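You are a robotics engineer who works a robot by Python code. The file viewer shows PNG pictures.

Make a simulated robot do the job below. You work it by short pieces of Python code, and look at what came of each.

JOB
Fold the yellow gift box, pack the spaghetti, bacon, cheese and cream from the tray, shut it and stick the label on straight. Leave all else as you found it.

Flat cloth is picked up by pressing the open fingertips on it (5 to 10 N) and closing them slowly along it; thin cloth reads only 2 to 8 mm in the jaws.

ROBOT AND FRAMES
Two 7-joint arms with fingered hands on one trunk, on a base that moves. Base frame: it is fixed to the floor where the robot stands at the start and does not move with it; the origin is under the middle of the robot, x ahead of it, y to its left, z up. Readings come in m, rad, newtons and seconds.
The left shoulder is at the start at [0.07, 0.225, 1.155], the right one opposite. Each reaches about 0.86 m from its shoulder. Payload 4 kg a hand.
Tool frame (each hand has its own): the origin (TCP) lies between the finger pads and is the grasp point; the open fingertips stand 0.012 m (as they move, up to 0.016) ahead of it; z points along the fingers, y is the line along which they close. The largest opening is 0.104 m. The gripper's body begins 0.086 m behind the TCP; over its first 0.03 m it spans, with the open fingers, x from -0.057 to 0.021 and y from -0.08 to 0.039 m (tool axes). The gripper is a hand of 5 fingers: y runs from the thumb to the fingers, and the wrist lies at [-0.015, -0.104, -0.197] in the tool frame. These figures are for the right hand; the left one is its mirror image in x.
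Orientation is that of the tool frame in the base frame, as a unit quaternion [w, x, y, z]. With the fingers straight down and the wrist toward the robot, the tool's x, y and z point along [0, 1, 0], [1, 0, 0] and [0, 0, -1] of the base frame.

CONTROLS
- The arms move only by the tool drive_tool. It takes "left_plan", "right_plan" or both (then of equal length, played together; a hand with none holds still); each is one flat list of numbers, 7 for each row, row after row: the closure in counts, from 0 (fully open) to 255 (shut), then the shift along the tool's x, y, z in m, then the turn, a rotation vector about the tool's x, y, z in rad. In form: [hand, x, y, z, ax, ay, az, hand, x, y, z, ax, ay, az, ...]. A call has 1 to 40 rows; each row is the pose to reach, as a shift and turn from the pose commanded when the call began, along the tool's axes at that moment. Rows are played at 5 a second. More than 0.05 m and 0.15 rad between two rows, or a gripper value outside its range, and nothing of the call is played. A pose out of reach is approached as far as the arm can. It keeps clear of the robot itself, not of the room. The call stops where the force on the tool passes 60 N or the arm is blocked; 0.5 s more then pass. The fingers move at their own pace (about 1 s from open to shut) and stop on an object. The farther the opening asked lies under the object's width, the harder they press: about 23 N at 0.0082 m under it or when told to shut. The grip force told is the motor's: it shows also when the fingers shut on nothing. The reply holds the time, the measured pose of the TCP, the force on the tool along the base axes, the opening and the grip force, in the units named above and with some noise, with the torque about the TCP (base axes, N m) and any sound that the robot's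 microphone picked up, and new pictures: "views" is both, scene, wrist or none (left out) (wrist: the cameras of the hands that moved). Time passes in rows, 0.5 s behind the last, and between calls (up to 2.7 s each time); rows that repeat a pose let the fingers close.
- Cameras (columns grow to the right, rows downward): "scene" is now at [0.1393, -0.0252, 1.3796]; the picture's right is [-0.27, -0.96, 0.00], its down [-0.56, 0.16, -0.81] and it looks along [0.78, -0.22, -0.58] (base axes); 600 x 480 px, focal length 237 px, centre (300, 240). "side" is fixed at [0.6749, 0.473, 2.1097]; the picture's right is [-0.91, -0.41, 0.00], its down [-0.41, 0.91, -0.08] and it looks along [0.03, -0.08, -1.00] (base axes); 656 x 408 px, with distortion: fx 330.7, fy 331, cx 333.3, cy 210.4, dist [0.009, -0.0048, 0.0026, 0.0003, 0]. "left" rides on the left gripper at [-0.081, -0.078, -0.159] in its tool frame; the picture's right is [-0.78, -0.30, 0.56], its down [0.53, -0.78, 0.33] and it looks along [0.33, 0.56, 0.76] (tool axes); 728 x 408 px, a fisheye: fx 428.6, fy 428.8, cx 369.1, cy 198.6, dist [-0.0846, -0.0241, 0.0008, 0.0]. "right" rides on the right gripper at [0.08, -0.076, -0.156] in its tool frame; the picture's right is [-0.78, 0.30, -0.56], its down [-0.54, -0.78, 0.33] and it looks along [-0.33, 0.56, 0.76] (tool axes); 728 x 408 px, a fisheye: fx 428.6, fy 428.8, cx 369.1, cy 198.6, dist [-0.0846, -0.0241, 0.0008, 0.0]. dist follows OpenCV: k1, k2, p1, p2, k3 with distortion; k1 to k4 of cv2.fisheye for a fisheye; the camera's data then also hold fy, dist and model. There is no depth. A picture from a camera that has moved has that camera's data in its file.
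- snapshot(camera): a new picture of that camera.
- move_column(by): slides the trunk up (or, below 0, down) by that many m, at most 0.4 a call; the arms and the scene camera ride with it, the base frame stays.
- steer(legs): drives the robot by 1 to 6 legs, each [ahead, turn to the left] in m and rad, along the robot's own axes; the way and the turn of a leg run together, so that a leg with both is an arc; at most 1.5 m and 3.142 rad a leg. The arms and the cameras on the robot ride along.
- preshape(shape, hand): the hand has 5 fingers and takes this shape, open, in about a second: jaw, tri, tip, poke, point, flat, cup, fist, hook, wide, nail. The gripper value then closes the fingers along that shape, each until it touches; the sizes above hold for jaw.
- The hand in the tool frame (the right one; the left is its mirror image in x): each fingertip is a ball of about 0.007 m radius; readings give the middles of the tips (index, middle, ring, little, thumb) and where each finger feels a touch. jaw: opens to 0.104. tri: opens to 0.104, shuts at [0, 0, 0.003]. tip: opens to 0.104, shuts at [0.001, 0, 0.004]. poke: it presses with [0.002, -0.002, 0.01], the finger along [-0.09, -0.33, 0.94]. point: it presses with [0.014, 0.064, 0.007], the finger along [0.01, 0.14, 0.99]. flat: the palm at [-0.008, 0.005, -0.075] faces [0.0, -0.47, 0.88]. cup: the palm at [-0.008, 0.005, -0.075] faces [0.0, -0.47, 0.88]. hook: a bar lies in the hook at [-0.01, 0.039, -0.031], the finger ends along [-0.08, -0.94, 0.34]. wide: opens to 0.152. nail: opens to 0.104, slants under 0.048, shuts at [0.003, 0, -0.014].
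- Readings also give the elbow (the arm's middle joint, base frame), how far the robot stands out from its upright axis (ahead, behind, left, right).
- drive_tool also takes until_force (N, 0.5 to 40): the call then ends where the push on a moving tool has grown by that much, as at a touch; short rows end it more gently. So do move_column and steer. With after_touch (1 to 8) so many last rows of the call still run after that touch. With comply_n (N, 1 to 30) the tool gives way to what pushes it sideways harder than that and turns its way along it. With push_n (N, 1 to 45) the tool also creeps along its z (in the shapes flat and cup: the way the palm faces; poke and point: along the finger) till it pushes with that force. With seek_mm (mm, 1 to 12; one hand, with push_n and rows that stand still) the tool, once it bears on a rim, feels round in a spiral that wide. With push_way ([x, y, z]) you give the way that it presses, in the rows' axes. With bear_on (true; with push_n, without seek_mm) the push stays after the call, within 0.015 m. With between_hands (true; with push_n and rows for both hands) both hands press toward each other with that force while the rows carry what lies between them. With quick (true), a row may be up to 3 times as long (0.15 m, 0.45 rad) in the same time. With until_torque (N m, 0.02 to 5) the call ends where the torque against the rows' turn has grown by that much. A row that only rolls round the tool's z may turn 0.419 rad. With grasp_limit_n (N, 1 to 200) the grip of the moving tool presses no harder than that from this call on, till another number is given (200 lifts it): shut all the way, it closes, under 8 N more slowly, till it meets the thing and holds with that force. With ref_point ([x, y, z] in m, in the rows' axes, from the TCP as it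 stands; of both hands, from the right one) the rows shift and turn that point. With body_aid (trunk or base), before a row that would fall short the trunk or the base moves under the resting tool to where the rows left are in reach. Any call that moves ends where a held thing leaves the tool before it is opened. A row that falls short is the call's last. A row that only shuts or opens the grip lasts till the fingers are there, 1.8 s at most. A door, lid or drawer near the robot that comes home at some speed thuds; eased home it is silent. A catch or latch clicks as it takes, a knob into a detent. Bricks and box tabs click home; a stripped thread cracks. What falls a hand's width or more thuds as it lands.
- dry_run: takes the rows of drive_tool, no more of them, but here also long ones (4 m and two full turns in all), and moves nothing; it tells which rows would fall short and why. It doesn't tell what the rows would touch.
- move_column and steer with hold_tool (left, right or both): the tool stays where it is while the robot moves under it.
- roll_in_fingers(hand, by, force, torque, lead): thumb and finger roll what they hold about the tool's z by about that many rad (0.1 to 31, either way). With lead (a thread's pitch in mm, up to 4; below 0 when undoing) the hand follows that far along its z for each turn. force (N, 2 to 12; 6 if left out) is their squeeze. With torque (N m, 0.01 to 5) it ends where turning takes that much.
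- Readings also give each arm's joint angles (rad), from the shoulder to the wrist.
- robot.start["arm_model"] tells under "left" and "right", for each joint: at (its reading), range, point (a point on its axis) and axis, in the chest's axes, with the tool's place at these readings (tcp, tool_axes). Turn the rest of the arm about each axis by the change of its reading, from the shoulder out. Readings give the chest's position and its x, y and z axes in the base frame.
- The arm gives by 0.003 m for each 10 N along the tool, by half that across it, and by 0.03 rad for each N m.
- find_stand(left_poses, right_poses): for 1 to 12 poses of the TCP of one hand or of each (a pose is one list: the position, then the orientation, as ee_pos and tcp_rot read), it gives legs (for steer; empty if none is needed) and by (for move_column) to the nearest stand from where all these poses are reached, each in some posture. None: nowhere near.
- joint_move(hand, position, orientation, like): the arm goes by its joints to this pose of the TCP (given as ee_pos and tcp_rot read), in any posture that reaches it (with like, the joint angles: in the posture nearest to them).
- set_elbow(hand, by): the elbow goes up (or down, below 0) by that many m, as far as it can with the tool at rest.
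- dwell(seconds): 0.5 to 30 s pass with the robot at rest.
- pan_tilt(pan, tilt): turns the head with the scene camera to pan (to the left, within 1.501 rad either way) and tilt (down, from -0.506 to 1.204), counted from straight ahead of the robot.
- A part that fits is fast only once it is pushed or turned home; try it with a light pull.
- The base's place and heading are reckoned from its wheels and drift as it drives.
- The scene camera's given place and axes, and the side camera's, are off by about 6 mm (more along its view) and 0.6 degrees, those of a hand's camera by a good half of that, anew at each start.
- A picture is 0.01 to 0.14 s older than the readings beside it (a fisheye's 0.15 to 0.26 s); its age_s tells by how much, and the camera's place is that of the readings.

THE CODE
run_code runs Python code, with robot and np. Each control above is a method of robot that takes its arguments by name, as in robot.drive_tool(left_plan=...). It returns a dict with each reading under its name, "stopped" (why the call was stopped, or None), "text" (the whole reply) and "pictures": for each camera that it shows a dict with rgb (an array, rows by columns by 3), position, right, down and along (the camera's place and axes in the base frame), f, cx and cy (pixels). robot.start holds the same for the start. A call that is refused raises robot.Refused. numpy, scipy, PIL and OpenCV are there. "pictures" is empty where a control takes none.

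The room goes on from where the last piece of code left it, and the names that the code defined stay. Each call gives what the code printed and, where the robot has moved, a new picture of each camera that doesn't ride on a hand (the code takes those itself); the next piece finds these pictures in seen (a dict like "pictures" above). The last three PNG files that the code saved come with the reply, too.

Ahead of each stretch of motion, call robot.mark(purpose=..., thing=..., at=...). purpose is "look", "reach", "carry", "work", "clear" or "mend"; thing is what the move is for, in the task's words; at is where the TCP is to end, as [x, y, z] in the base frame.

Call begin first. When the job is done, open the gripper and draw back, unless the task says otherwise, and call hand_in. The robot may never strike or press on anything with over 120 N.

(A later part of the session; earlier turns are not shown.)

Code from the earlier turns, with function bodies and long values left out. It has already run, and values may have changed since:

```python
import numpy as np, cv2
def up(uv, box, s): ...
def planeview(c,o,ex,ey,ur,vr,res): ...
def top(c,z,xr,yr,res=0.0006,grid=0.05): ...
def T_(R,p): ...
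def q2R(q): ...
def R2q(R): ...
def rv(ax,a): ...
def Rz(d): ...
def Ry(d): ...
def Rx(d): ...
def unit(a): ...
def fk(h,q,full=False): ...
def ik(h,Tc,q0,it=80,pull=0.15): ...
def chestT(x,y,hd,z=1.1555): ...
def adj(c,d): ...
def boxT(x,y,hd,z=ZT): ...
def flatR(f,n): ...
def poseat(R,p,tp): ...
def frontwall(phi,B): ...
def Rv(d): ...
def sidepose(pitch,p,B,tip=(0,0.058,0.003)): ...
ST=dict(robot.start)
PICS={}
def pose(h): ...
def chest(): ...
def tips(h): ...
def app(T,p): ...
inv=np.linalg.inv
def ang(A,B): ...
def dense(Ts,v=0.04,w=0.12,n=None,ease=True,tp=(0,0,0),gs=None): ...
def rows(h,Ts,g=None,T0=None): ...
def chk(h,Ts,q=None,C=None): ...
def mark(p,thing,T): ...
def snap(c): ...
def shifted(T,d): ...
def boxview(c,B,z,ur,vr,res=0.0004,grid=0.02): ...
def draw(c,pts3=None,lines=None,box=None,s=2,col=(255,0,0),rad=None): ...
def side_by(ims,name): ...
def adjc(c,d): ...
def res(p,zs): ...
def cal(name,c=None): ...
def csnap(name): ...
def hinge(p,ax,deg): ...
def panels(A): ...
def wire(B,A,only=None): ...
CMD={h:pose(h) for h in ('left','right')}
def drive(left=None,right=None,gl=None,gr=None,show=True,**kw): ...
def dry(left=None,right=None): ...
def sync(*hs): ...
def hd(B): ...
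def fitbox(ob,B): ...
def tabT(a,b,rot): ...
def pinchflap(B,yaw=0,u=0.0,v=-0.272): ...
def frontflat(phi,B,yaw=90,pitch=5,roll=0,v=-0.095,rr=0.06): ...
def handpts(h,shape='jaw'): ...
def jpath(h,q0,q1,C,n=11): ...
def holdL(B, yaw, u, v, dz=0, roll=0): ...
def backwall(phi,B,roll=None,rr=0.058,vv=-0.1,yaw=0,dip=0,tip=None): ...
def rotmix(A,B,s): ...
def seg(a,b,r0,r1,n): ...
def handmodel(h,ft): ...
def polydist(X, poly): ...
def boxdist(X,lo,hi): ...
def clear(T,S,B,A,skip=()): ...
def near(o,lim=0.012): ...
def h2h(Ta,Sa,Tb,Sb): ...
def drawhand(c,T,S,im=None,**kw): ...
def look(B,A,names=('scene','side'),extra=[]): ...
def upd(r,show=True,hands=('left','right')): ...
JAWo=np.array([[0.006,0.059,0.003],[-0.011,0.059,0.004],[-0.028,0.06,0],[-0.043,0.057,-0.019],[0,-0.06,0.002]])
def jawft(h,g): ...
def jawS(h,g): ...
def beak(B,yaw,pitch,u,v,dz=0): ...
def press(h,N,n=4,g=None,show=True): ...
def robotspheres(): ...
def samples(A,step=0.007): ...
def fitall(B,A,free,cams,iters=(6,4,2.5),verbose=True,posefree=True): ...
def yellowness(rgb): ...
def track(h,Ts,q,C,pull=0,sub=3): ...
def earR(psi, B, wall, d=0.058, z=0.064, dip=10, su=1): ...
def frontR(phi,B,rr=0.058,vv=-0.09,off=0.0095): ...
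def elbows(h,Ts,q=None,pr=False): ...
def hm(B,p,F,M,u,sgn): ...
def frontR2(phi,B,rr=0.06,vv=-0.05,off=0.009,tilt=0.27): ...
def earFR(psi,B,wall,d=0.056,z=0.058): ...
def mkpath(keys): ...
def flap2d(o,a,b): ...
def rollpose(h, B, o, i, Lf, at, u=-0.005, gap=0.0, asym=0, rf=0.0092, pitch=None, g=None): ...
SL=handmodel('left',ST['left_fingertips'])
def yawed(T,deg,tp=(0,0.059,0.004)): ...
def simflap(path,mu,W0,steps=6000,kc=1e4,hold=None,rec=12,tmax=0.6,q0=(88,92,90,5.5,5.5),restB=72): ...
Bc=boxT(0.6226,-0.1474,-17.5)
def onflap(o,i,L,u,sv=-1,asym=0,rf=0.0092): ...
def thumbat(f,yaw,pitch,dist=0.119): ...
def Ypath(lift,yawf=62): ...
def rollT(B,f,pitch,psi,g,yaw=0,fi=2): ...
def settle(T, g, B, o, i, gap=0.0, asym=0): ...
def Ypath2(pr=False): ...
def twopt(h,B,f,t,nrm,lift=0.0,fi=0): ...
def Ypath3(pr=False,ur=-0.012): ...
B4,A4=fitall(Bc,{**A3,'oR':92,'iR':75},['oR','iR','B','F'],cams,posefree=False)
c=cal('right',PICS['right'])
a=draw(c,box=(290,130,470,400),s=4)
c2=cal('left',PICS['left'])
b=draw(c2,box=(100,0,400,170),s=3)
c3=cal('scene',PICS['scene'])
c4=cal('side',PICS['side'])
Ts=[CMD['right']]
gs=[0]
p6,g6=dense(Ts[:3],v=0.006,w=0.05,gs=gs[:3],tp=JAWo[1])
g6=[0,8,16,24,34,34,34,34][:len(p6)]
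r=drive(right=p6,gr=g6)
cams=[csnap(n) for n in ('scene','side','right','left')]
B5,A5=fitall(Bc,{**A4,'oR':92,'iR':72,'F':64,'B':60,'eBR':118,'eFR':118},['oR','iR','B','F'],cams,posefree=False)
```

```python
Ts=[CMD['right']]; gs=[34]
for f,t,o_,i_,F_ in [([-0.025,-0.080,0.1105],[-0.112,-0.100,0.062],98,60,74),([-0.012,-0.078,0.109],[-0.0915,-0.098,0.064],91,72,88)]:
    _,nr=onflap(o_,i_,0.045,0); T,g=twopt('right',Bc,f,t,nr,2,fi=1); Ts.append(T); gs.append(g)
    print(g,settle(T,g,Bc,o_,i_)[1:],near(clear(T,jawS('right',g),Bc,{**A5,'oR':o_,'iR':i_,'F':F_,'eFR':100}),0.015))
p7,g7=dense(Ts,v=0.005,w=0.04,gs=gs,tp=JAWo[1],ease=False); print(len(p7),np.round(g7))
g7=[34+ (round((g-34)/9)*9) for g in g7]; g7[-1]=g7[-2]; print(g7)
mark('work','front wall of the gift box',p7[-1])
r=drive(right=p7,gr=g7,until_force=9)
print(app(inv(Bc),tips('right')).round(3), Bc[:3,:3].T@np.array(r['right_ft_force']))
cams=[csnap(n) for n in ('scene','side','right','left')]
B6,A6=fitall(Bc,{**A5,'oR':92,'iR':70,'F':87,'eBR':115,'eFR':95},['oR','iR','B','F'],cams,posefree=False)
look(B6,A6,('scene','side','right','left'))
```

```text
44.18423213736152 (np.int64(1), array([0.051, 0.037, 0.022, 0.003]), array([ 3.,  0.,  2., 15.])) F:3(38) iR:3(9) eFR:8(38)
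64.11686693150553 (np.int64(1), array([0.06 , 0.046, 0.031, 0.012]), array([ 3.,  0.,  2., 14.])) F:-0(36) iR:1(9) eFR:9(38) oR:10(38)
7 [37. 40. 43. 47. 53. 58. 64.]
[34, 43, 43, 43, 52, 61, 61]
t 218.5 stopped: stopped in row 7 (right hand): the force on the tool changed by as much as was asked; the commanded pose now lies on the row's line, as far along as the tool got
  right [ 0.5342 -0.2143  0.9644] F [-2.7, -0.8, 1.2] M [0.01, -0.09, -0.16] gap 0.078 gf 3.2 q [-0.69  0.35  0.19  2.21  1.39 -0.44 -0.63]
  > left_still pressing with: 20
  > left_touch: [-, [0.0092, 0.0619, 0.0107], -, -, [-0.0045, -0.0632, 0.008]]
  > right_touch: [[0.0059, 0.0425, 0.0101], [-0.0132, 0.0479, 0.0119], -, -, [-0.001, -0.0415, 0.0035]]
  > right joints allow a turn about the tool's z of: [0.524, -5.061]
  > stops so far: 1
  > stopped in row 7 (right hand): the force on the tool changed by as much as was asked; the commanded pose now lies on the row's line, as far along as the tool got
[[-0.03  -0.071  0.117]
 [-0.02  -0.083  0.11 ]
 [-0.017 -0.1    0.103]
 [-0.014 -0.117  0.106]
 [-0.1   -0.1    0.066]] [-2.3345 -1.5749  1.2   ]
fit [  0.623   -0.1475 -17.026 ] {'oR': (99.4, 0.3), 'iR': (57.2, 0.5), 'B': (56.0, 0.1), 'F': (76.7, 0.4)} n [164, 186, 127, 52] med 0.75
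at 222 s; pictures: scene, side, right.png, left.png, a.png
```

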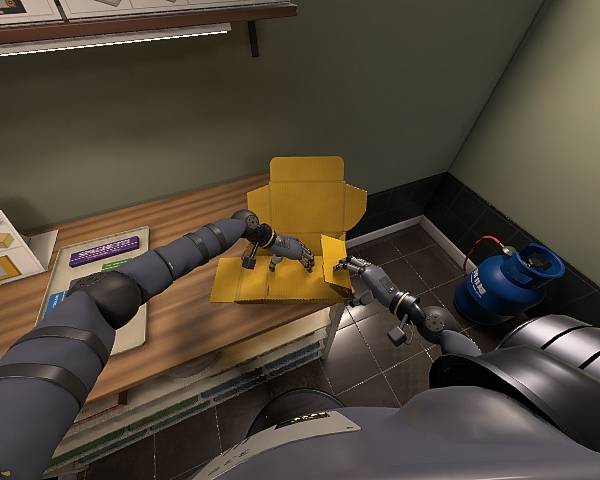

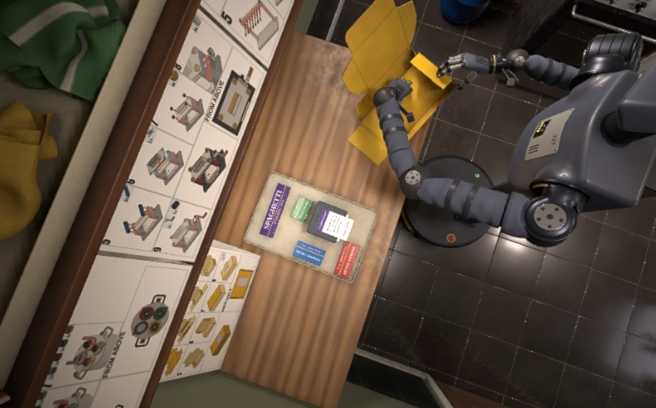

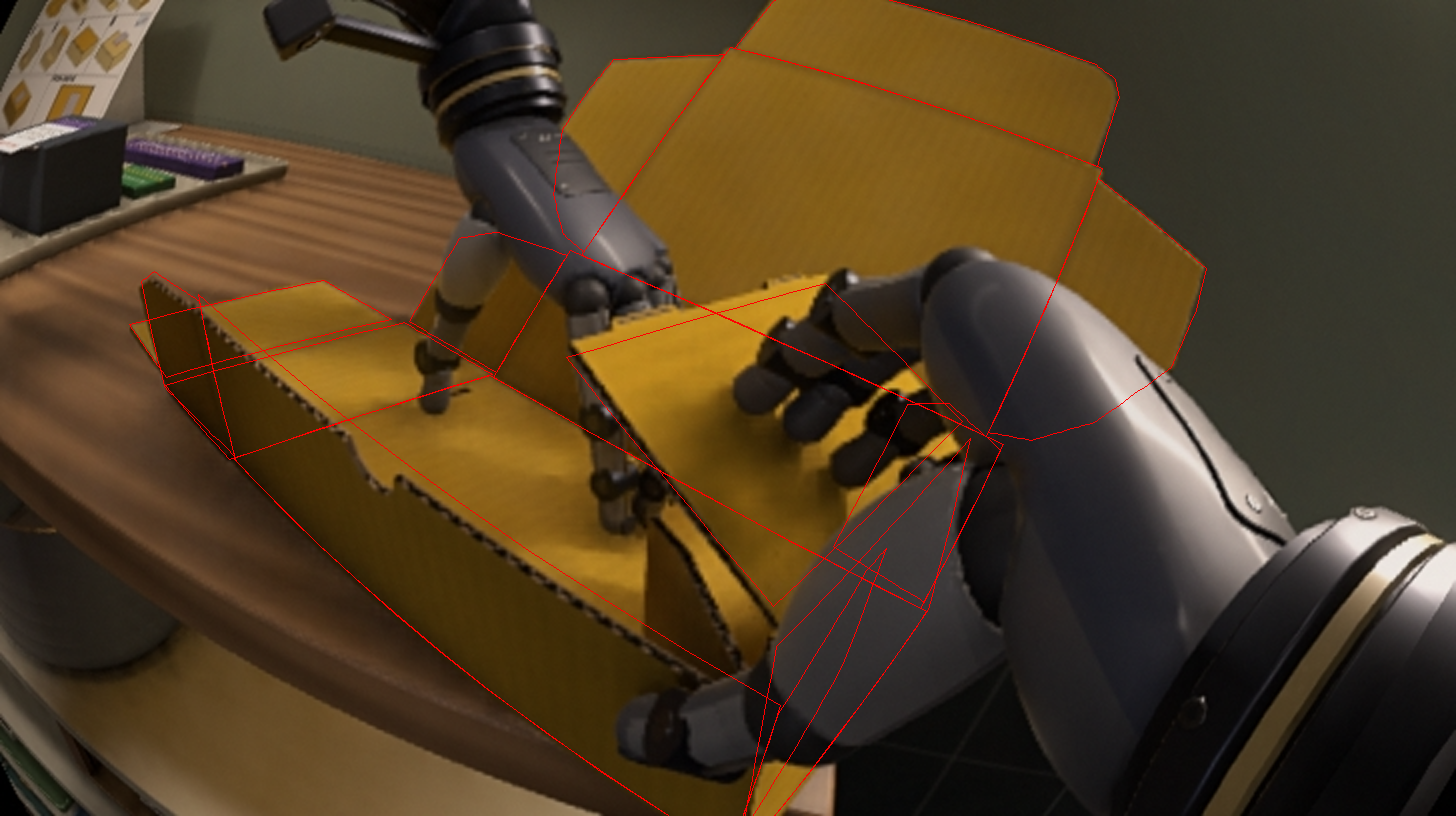

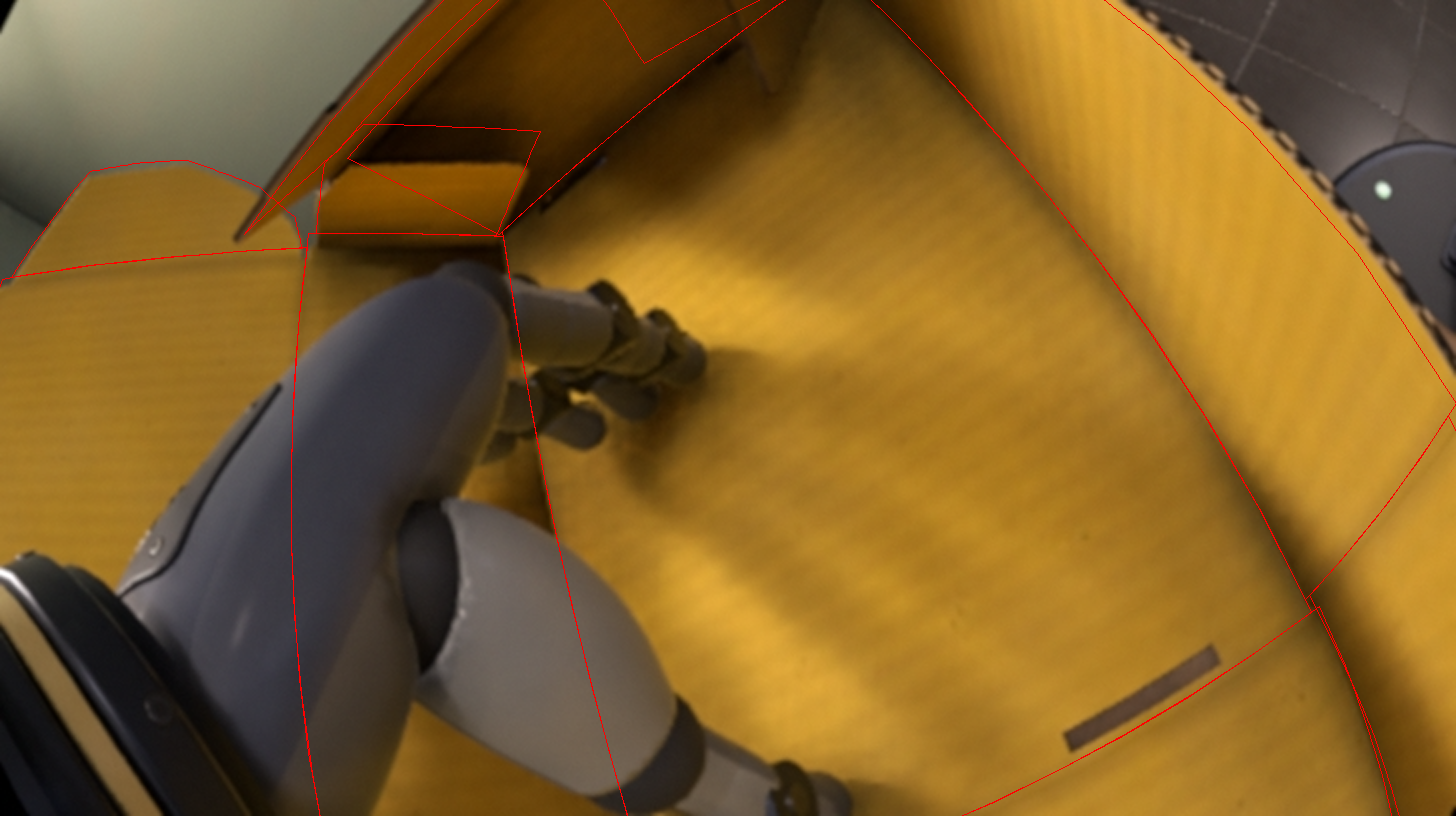

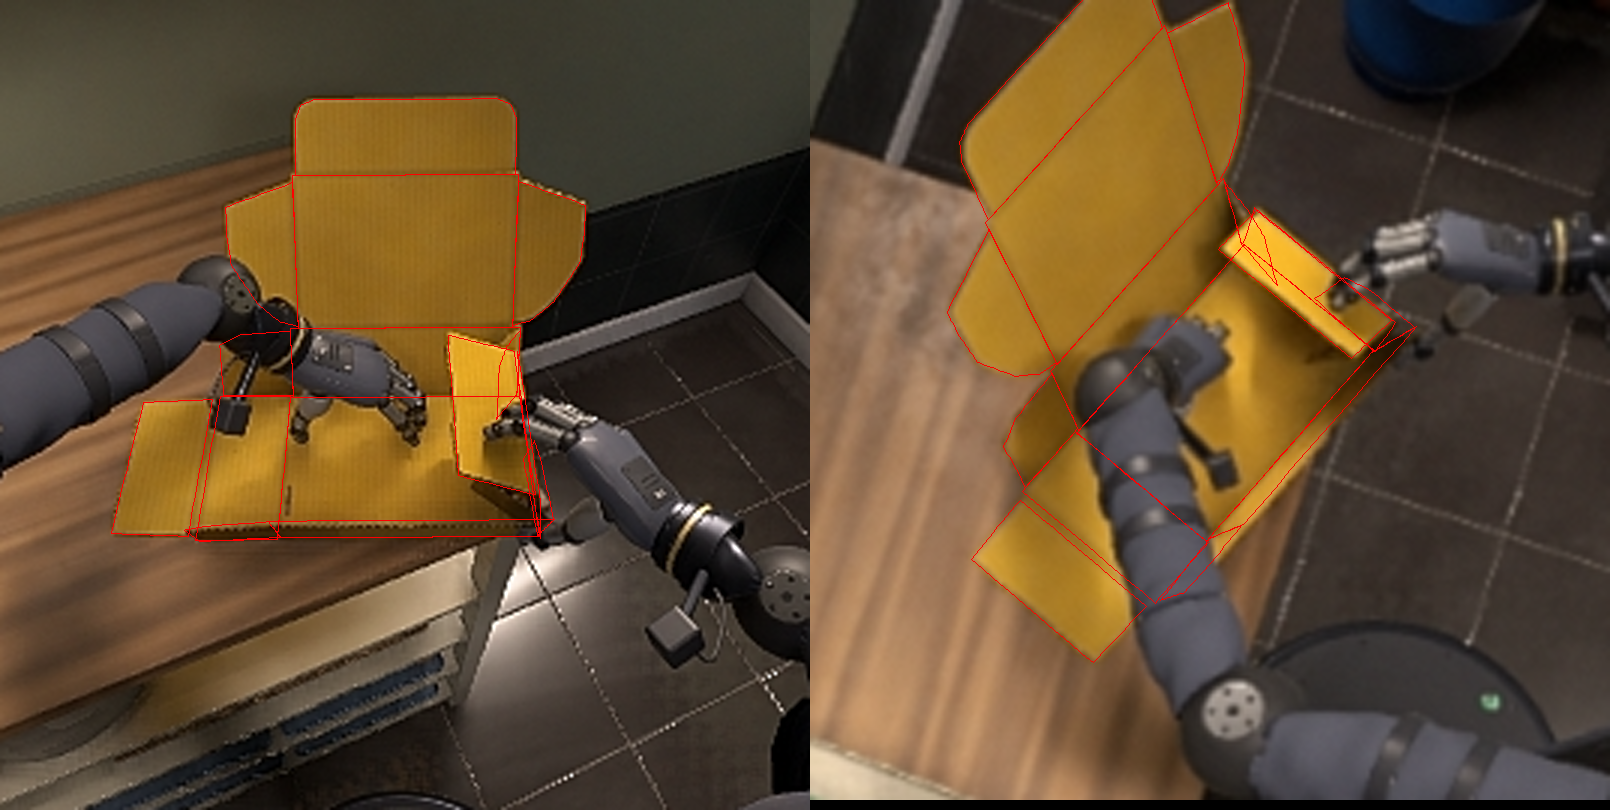

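```python
cams=[cal(n,PICS[n]) for n in ('scene','side','right','left')]
B6,A6=fitall(Bc,{**A6,'F':75,'eBR':125,'eFR':142},['oR','iR','B','F'],cams,posefree=True)
Bc=boxT(0.6232,-0.1477,-16.9)
def ypose(o_,i_,L_,u_,t,lf,F_,fi=1,nslope=None,pr=True):
    f,nr=onflap(o_,i_,L_,u_)
    if nslope is not None: nr=np.array([0,-np.sin(np.radians(nslope)),np.cos(np.radians(nslope))])
    T,g=twopt('right',Bc,f,t,nr,lf,fi=fi); T2,j,L,hh=settle(T,g,Bc,o_,i_)
    if pr: print(o_,i_,'g%.0f tip'%g,j,L,hh,'shift %.1f'%(1000*np.linalg.norm(T2[:3,3]-T[:3,3])),'f',f.round(3),'wr',app(inv(Bc)@T,[-0.015,-0.104,-0.197]).round(2),near(clear(T2,jawS('right',g),Bc,{**A6,'oR':o_,'iR':i_,'F':F_,'eFR':95}),0.015))
    return T2,g
K=[ypose(92,44,0.05,-0.022,[-0.106,-0.102,0.064],2,72,fi=0,nslope=30),
   ypose(82,34,0.062,-0.024,[-0.103,-0.106,0.064],2,76,fi=0,nslope=40),
   ypose(83,34,0.062,-0.012,[-0.0905,-0.106,0.064],2,89,fi=0,nslope=40),
   ypose(90,50,0.064,-0.012,[-0.0905,-0.104,0.064],2,89,fi=0,nslope=30),
   ypose(91,72,0.064,-0.012,[-0.0905,-0.100,0.064],2,89,fi=0)]
Ts=[pose('right')]+[k[0] for k in K]; gs=[61]+[k[1] for k in K]
p8,g8=dense(Ts,v=0.012,w=0.08,gs=gs,tp=JAWo[0]); print(len(p8),np.round(g8))
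for q_,e_,m_ in track('right',p8,np.array(ST['right_joint angles']),chest(),0.02)[::2]: print(q_.round(2),round(e_,4),round(m_,2),app(chest(),fk('right',q_,True)[1][3]).round(2))
print(CMD['right'][:3,3],pose('right')[:3,3])
dry(right=p8)
```

```text
fit [  0.6228  -0.1484 -16.765 ] {'oR': (99.9, 0.3), 'iR': (56.7, 0.4), 'B': (56.0, 0.1), 'F': (75.6, 0.3)} n [178, 195, 128, 59] med 0.73
92 44 g31 tip 1 [0.05  0.035 0.02  0.003] [ 1.  0.  4. 20.] shift 0.6 f [-0.022 -0.09   0.129] wr [-0.21 -0.27  0.14] F:-6(37) eFR:-1(38) iR:1(9)
82 34 g10 tip 0 [0.062 0.048 0.035 0.019] [ 0.  2.  9. 27.] shift 0.0 f [-0.024 -0.116  0.147] wr [-0.21 -0.28  0.08] F:-2(36) eFR:-1(38) iR:0(0)
83 34 g12 tip 0 [0.062 0.048 0.035 0.018] [ 0.  2.  8. 26.] shift 0.0 f [-0.012 -0.114  0.147] wr [-0.2  -0.28  0.08] F:-0(36) iR:1(0) eFR:4(38) oR:5(39)
90 50 g25 tip 1 [0.064 0.051 0.037 0.019] [ 2.  0.  3. 18.] shift 1.9 f [-0.012 -0.079  0.135] wr [-0.17 -0.28  0.13] F:-0(36) iR:1(9) oR:1(38) eFR:1(38)
91 72 g45 tip 1 [0.064 0.051 0.036 0.016] [ 4.  0.  1. 13.] shift 4.2 f [-0.012 -0.061  0.114] wr [-0.16 -0.25  0.19] F:-0(37) iR:1(9) oR:6(38) eFR:7(38)
18 [57. 50. 41. 33. 26. 21. 16. 10. 12. 15. 18. 21. 24. 29. 34. 40. 43. 45.]
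[-0.69  0.35  0.19  2.19  1.49 -0.43 -0.7 ] 0.0 0.33 [ 0.05 -0.34  1.07]
[-0.69  0.28  0.24  2.12  1.79 -0.48 -0.91] 0.0 0.39 [ 0.05 -0.32  1.07]
[-0.66  0.15  0.32  2.04  2.   -0.63 -1.07] 0.0 0.47 [ 0.05 -0.28  1.06]
[-0.61  0.03  0.4   1.94  2.16 -0.8  -1.22] 0.0 0.43 [ 0.06 -0.24  1.04]
[-0.54  0.01  0.42  1.86  2.21 -0.88 -1.26] 0.0 0.42 [ 0.08 -0.24  1.03]
[-0.55  0.12  0.38  1.92  2.09 -0.82 -1.16] 0.0 0.52 [ 0.08 -0.27  1.04]
[-0.56  0.24  0.32  1.99  1.95 -0.74 -1.03] 0.0 0.52 [ 0.08 -0.31  1.04]
[-0.6   0.37  0.24  2.1   1.7  -0.58 -0.79] 0.0 0.42 [ 0.07 -0.35  1.06]
[-0.6   0.47  0.18  2.17  1.36 -0.51 -0.45] 0.0 0.34 [ 0.08 -0.38  1.07]
[ 0.5342 -0.2143  0.9644] [ 0.5342 -0.2143  0.9644]
dry: every row is in reach
right fingertips at the last pose, as now bent (base frame): [[0.588, -0.204, 0.991], [0.595, -0.218, 0.984], [0.594, -0.235, 0.976], [0.593, -0.253, 0.979], [0.507, -0.216, 0.945]]
at 224 s; pictures: scene, side
```

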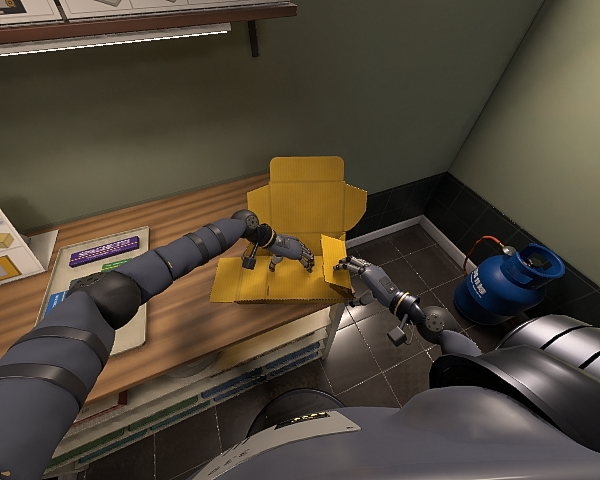

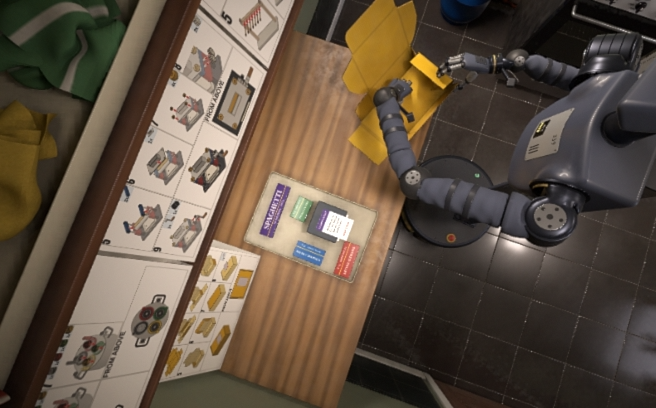

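```python
K[0]=ypose(92,44,0.05,-0.024,[-0.108,-0.102,0.064],2,74,fi=0,nslope=28)
K[1]=ypose(83,35,0.060,-0.024,[-0.104,-0.106,0.064],2,76,fi=0,nslope=36)
K[2]=ypose(83,35,0.060,-0.012,[-0.0905,-0.106,0.064],2,89,fi=0,nslope=36)
Ts=[CMD['right']]+[k[0] for k in K[:3]]; gs=[61]+[k[1] for k in K[:3]]
p8,g8=dense(Ts,v=0.01,w=0.08,gs=gs,tp=JAWo[0]); print(len(p8),np.round(g8))
def quant(g,g0,step=8):
    out=[]; cur=g0
    for x in g:
        if abs(x-cur)>=step: cur=round(x)
        out.append(cur)
    if out[-1]!=round(g[-1]):   # move the last change to the final value
        j=len(out)-1
        while j>=0 and out[j]==cur: j-=1
        if j>=0 and abs(round(g[-1])-out[j])>=step: out[j+1:]=[round(g[-1])]*(len(out)-j-1)
    return out
gq=quant(g8,61); print(gq)
mark('mend','right side flap and front wall of the gift box',p8[-1])
r=drive(right=p8,gr=gq)
print(app(inv(Bc),tips('right')).round(3), Bc[:3,:3].T@np.array(r['right_ft_force']))
cams=[csnap(n) for n in ('scene','side','right','left')]
B7,A7=fitall(Bc,{**A6,'oR':85,'iR':33,'F':88,'B':60,'eBR':90,'eFR':90},['oR','iR','B','F'],cams,posefree=False)
look(B7,A7,('scene','side','right','left'))
```

```text
92 44 g31 tip 1 [0.05  0.035 0.02  0.003] [ 0.  0.  5. 22.] shift 0.0 f [-0.024 -0.09   0.129] wr [-0.21 -0.26  0.14] F:-1(37) iR:1(9) eFR:3(38)
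83 35 g13 tip 0 [0.06  0.046 0.032 0.017] [ 0.  3. 10. 28.] shift 0.0 f [-0.024 -0.114  0.145] wr [-0.22 -0.27  0.09] F:-1(36) iR:0(0) eFR:1(38)
83 35 g16 tip 0 [0.06  0.046 0.032 0.017] [ 0.  2. 10. 28.] shift 0.0 f [-0.012 -0.114  0.145] wr [-0.21 -0.27  0.09] F:-0(36) iR:0(0) eFR:4(37) oR:7(39)
10 [57. 50. 41. 32. 26. 21. 16. 14. 15. 16.]
[61, 50, 41, 32, 32, 16, 16, 16, 16, 16]
t 226.2 stopped: None
  right [ 0.5419 -0.2429  0.9783] F [-1.0, -1.6, 0.9] M [0.0, 0.01, 0.02] gap 0.0967 gf 0.1 q [-0.62  0.1   0.33  1.95  2.29 -0.68 -1.35]
  > left_still pressing with: 20
  > left_touch: [-, [0.01, 0.0617, 0.0117], -, -, [-0.003, -0.0651, 0.0077]]
  > right_touch: [[0.0067, 0.0511, 0.0103], -, -, -, [-0.0029, -0.0532, 0.0049]]
  > right joints allow a turn about the tool's z of: [1.396, -2.618]
  > stops so far: 1
  err right [ 0.0006 -0.0006  0.0024] 0.015
[[-0.013 -0.113  0.146]
 [-0.003 -0.123  0.136]
 [ 0.005 -0.135  0.127]
 [ 0.004 -0.158  0.123]
 [-0.09  -0.108  0.067]] [-0.4917 -1.8216  0.9   ]
fit [  0.6232  -0.1482 -16.872 ] {'oR': (85.4, 0.3), 'iR': (32.4, 0.6), 'B': (55.4, 0.1), 'F': (87.1, 0.1)} n [199, 230, 164, 62] med 0.82
at 229 s; pictures: scene, side, right.png, left.png, a.png
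```

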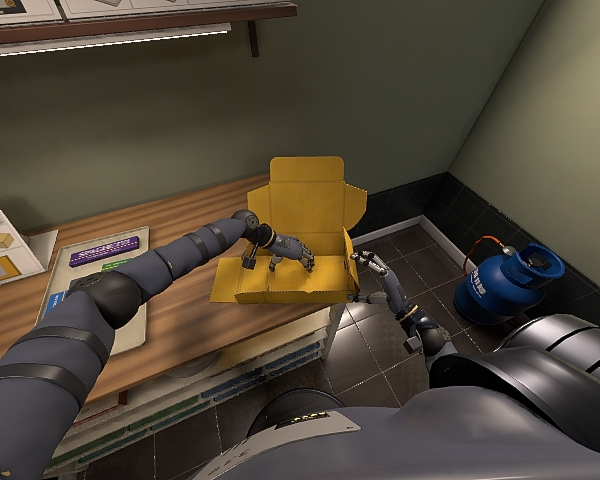

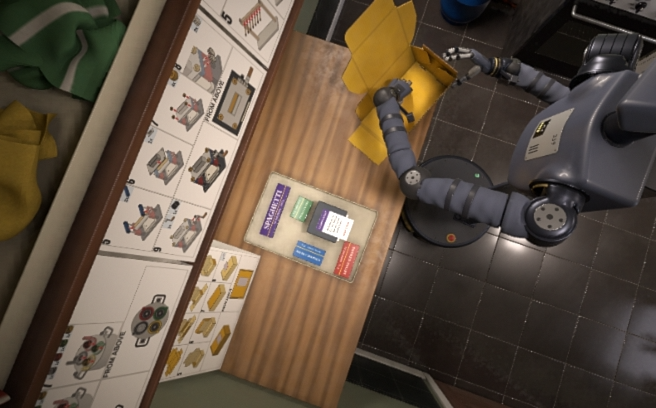

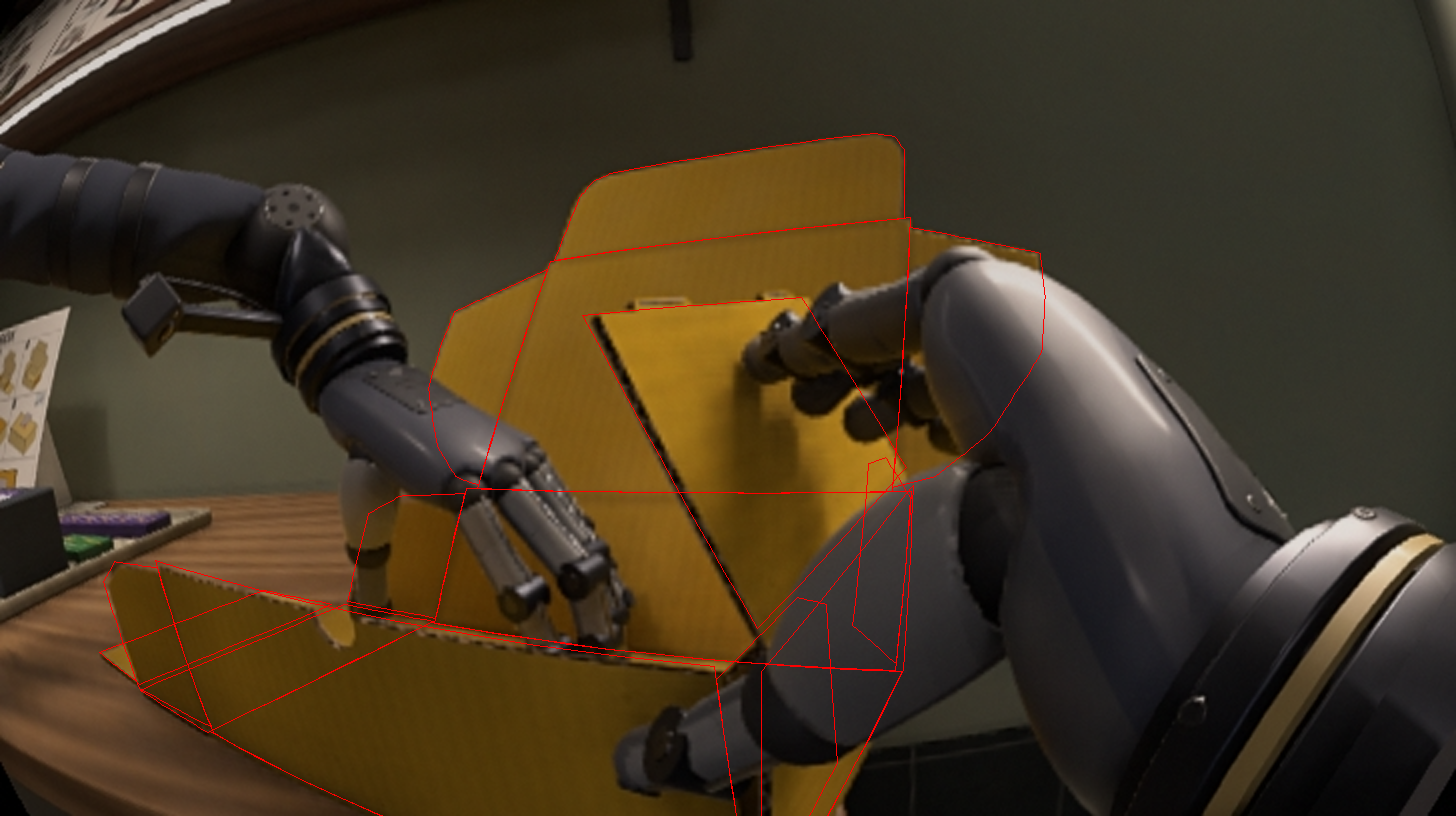

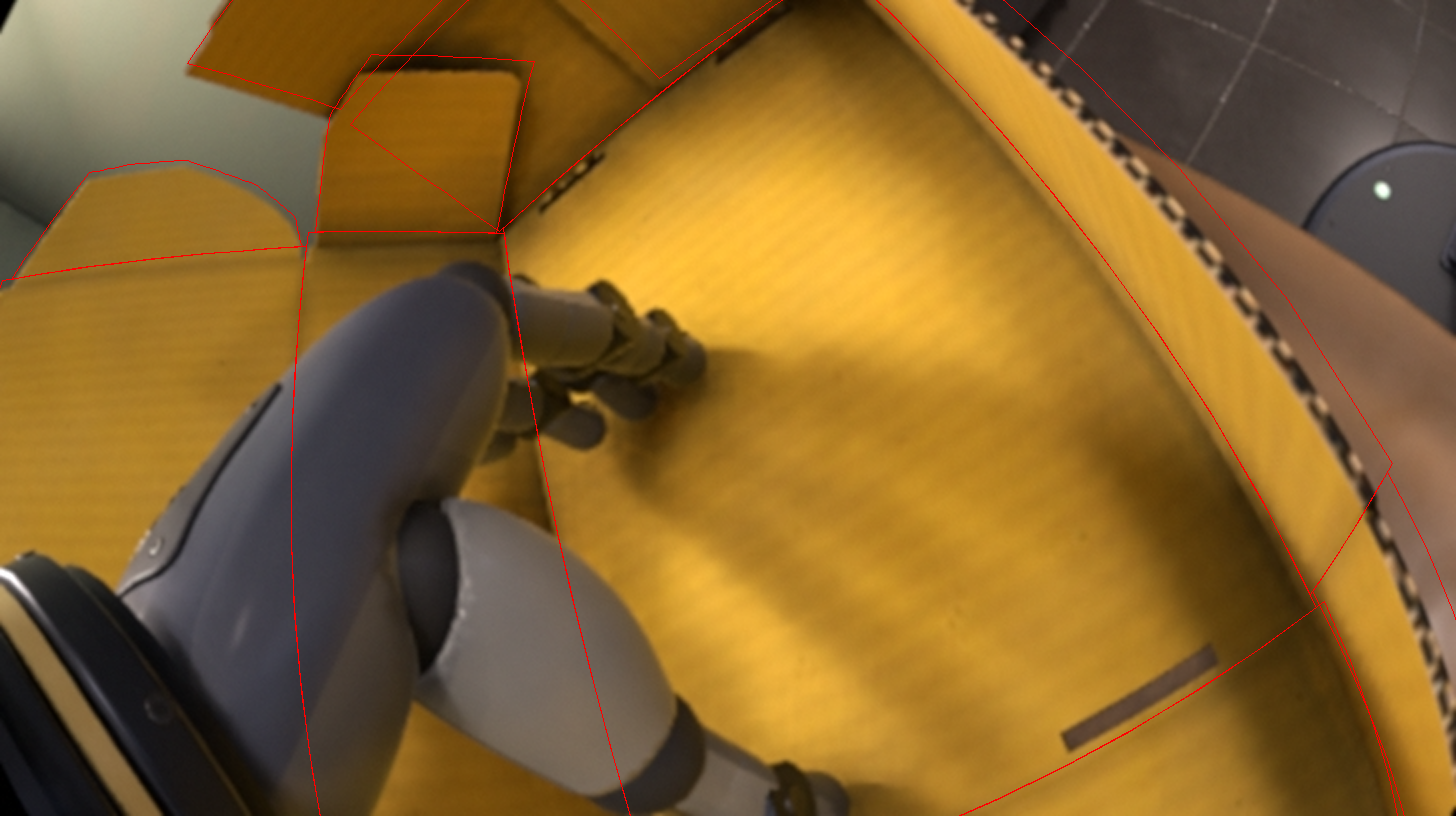

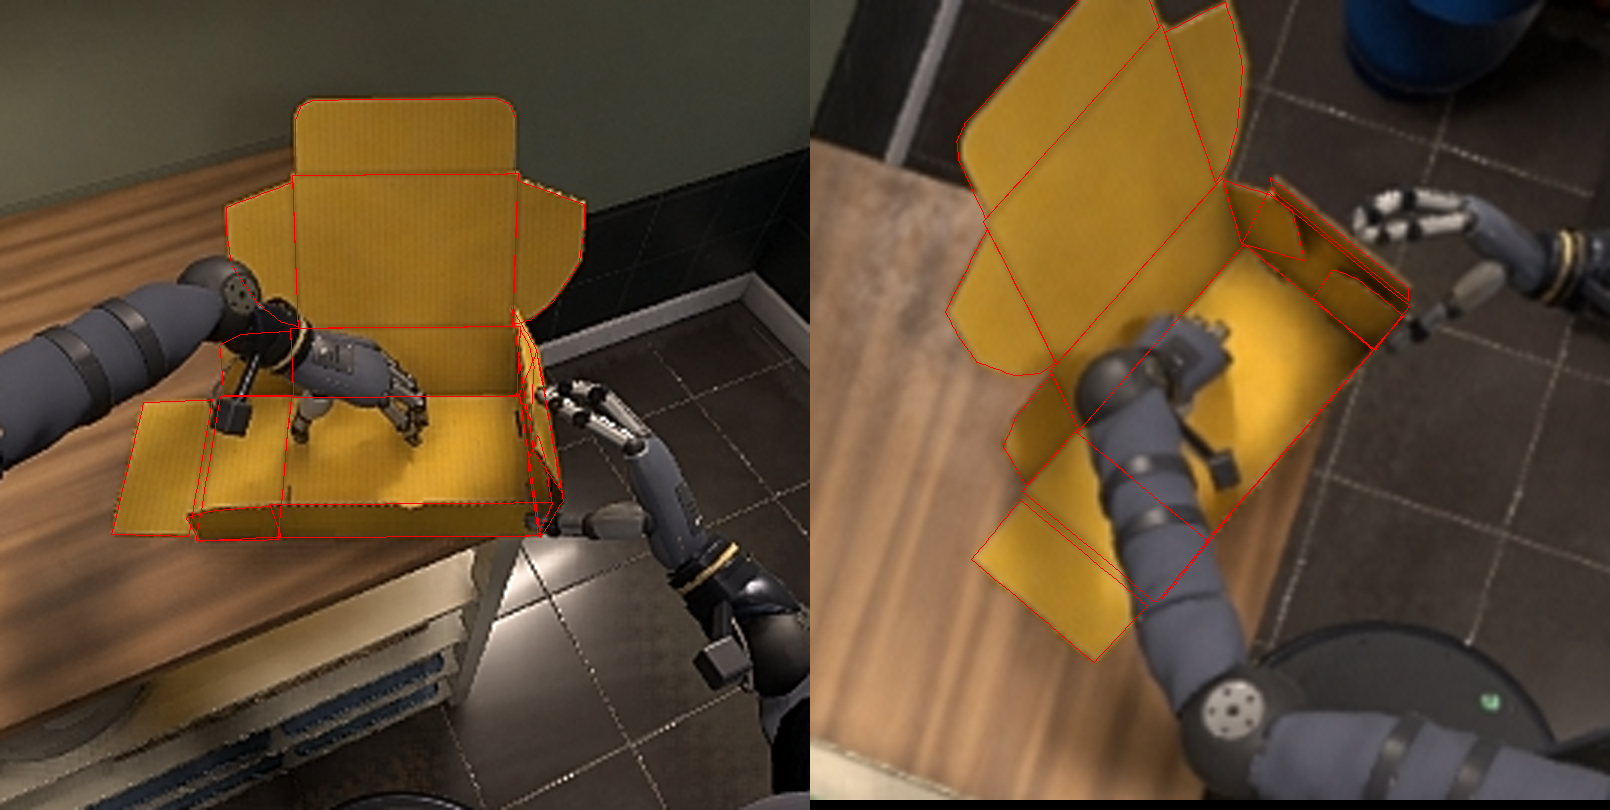

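```python
A6=A7
K2=[ypose(90,48,0.062,-0.012,[-0.091,-0.104,0.064],2,89,fi=0,nslope=27),
    ypose(91,72,0.066,-0.014,[-0.091,-0.100,0.064],2,89,fi=0)]
Ts=[CMD['right']]+[k[0] for k in K2]; gs=[16]+[k[1] for k in K2]
p9,g9=dense(Ts,v=0.011,w=0.08,gs=gs,tp=JAWo[0]); gq=quant(g9,16); print(len(p9),gq)
mark('work','right side flap of the gift box',p9[-1])
r=drive(right=p9,gr=gq)
print(app(inv(Bc),tips('right')).round(3), Bc[:3,:3].T@np.array(r['right_ft_force']))
cams=[csnap(n) for n in ('scene','side','right','left')]
B8,A8=fitall(Bc,{**A7,'oR':91,'iR':70,'eBR':120,'eFR':90},['oR','iR','B','F'],cams,posefree=False)
look(B8,A8,('scene','side','right','left'))
```

```text
90 48 g25 tip 1 [0.062 0.048 0.034 0.017] [ 1.  0.  4. 21.] shift 0.6 f [-0.012 -0.082  0.136] wr [-0.18 -0.28  0.14] F:0(36) iR:0(9) eFR:3(38) oR:3(38)
91 72 g45 tip 1 [0.066 0.053 0.039 0.019] [ 4.  0.  1. 13.] shift 4.2 f [-0.014 -0.059  0.114] wr [-0.16 -0.25  0.19] F:-0(37) iR:1(9) oR:7(38) eFR:7(38)
10 [16, 16, 16, 16, 26, 26, 36, 36, 36, 45]
t 231.5 stopped: None
  right [ 0.5473 -0.2148  0.9712] F [-2.8, -1.3, 3.6] M [0.05, -0.2, -0.05] gap 0.0926 gf 14.0 q [-0.53  1.2  -0.32  2.2   1.96  0.24 -0.7 ]
  > left_still pressing with: 20
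  > left_touch: [-, [0.0088, 0.062, 0.0113], -, -, [-0.0033, -0.0637, 0.0083]]
  > right_touch: [[0.0048, 0.0435, 0.0119], [-0.0146, 0.0528, 0.0118], -, -, [-0.0034, -0.0363, 0.0079]]
  > right joints allow a turn about the tool's z of: [0.698, 0.0]
  > stops so far: 1
  err right [-0.0019 -0.      0.0031] 0.016
[[-0.019 -0.062  0.118]
 [-0.006 -0.074  0.117]
 [ 0.001 -0.089  0.111]
 [ 0.007 -0.108  0.117]
 [-0.084 -0.098  0.075]] [-2.3012 -2.0578  3.6   ]
fit [  0.6233  -0.1487 -16.9062] {'oR': (89.4, 0.3), 'iR': (98.7, 5.1), 'B': (56.5, 0.1), 'F': (89.3, 0.4)} n [217, 221, 194, 51] med 0.83
at 235 s; pictures: scene, side, right.png, left.png, a.png
```

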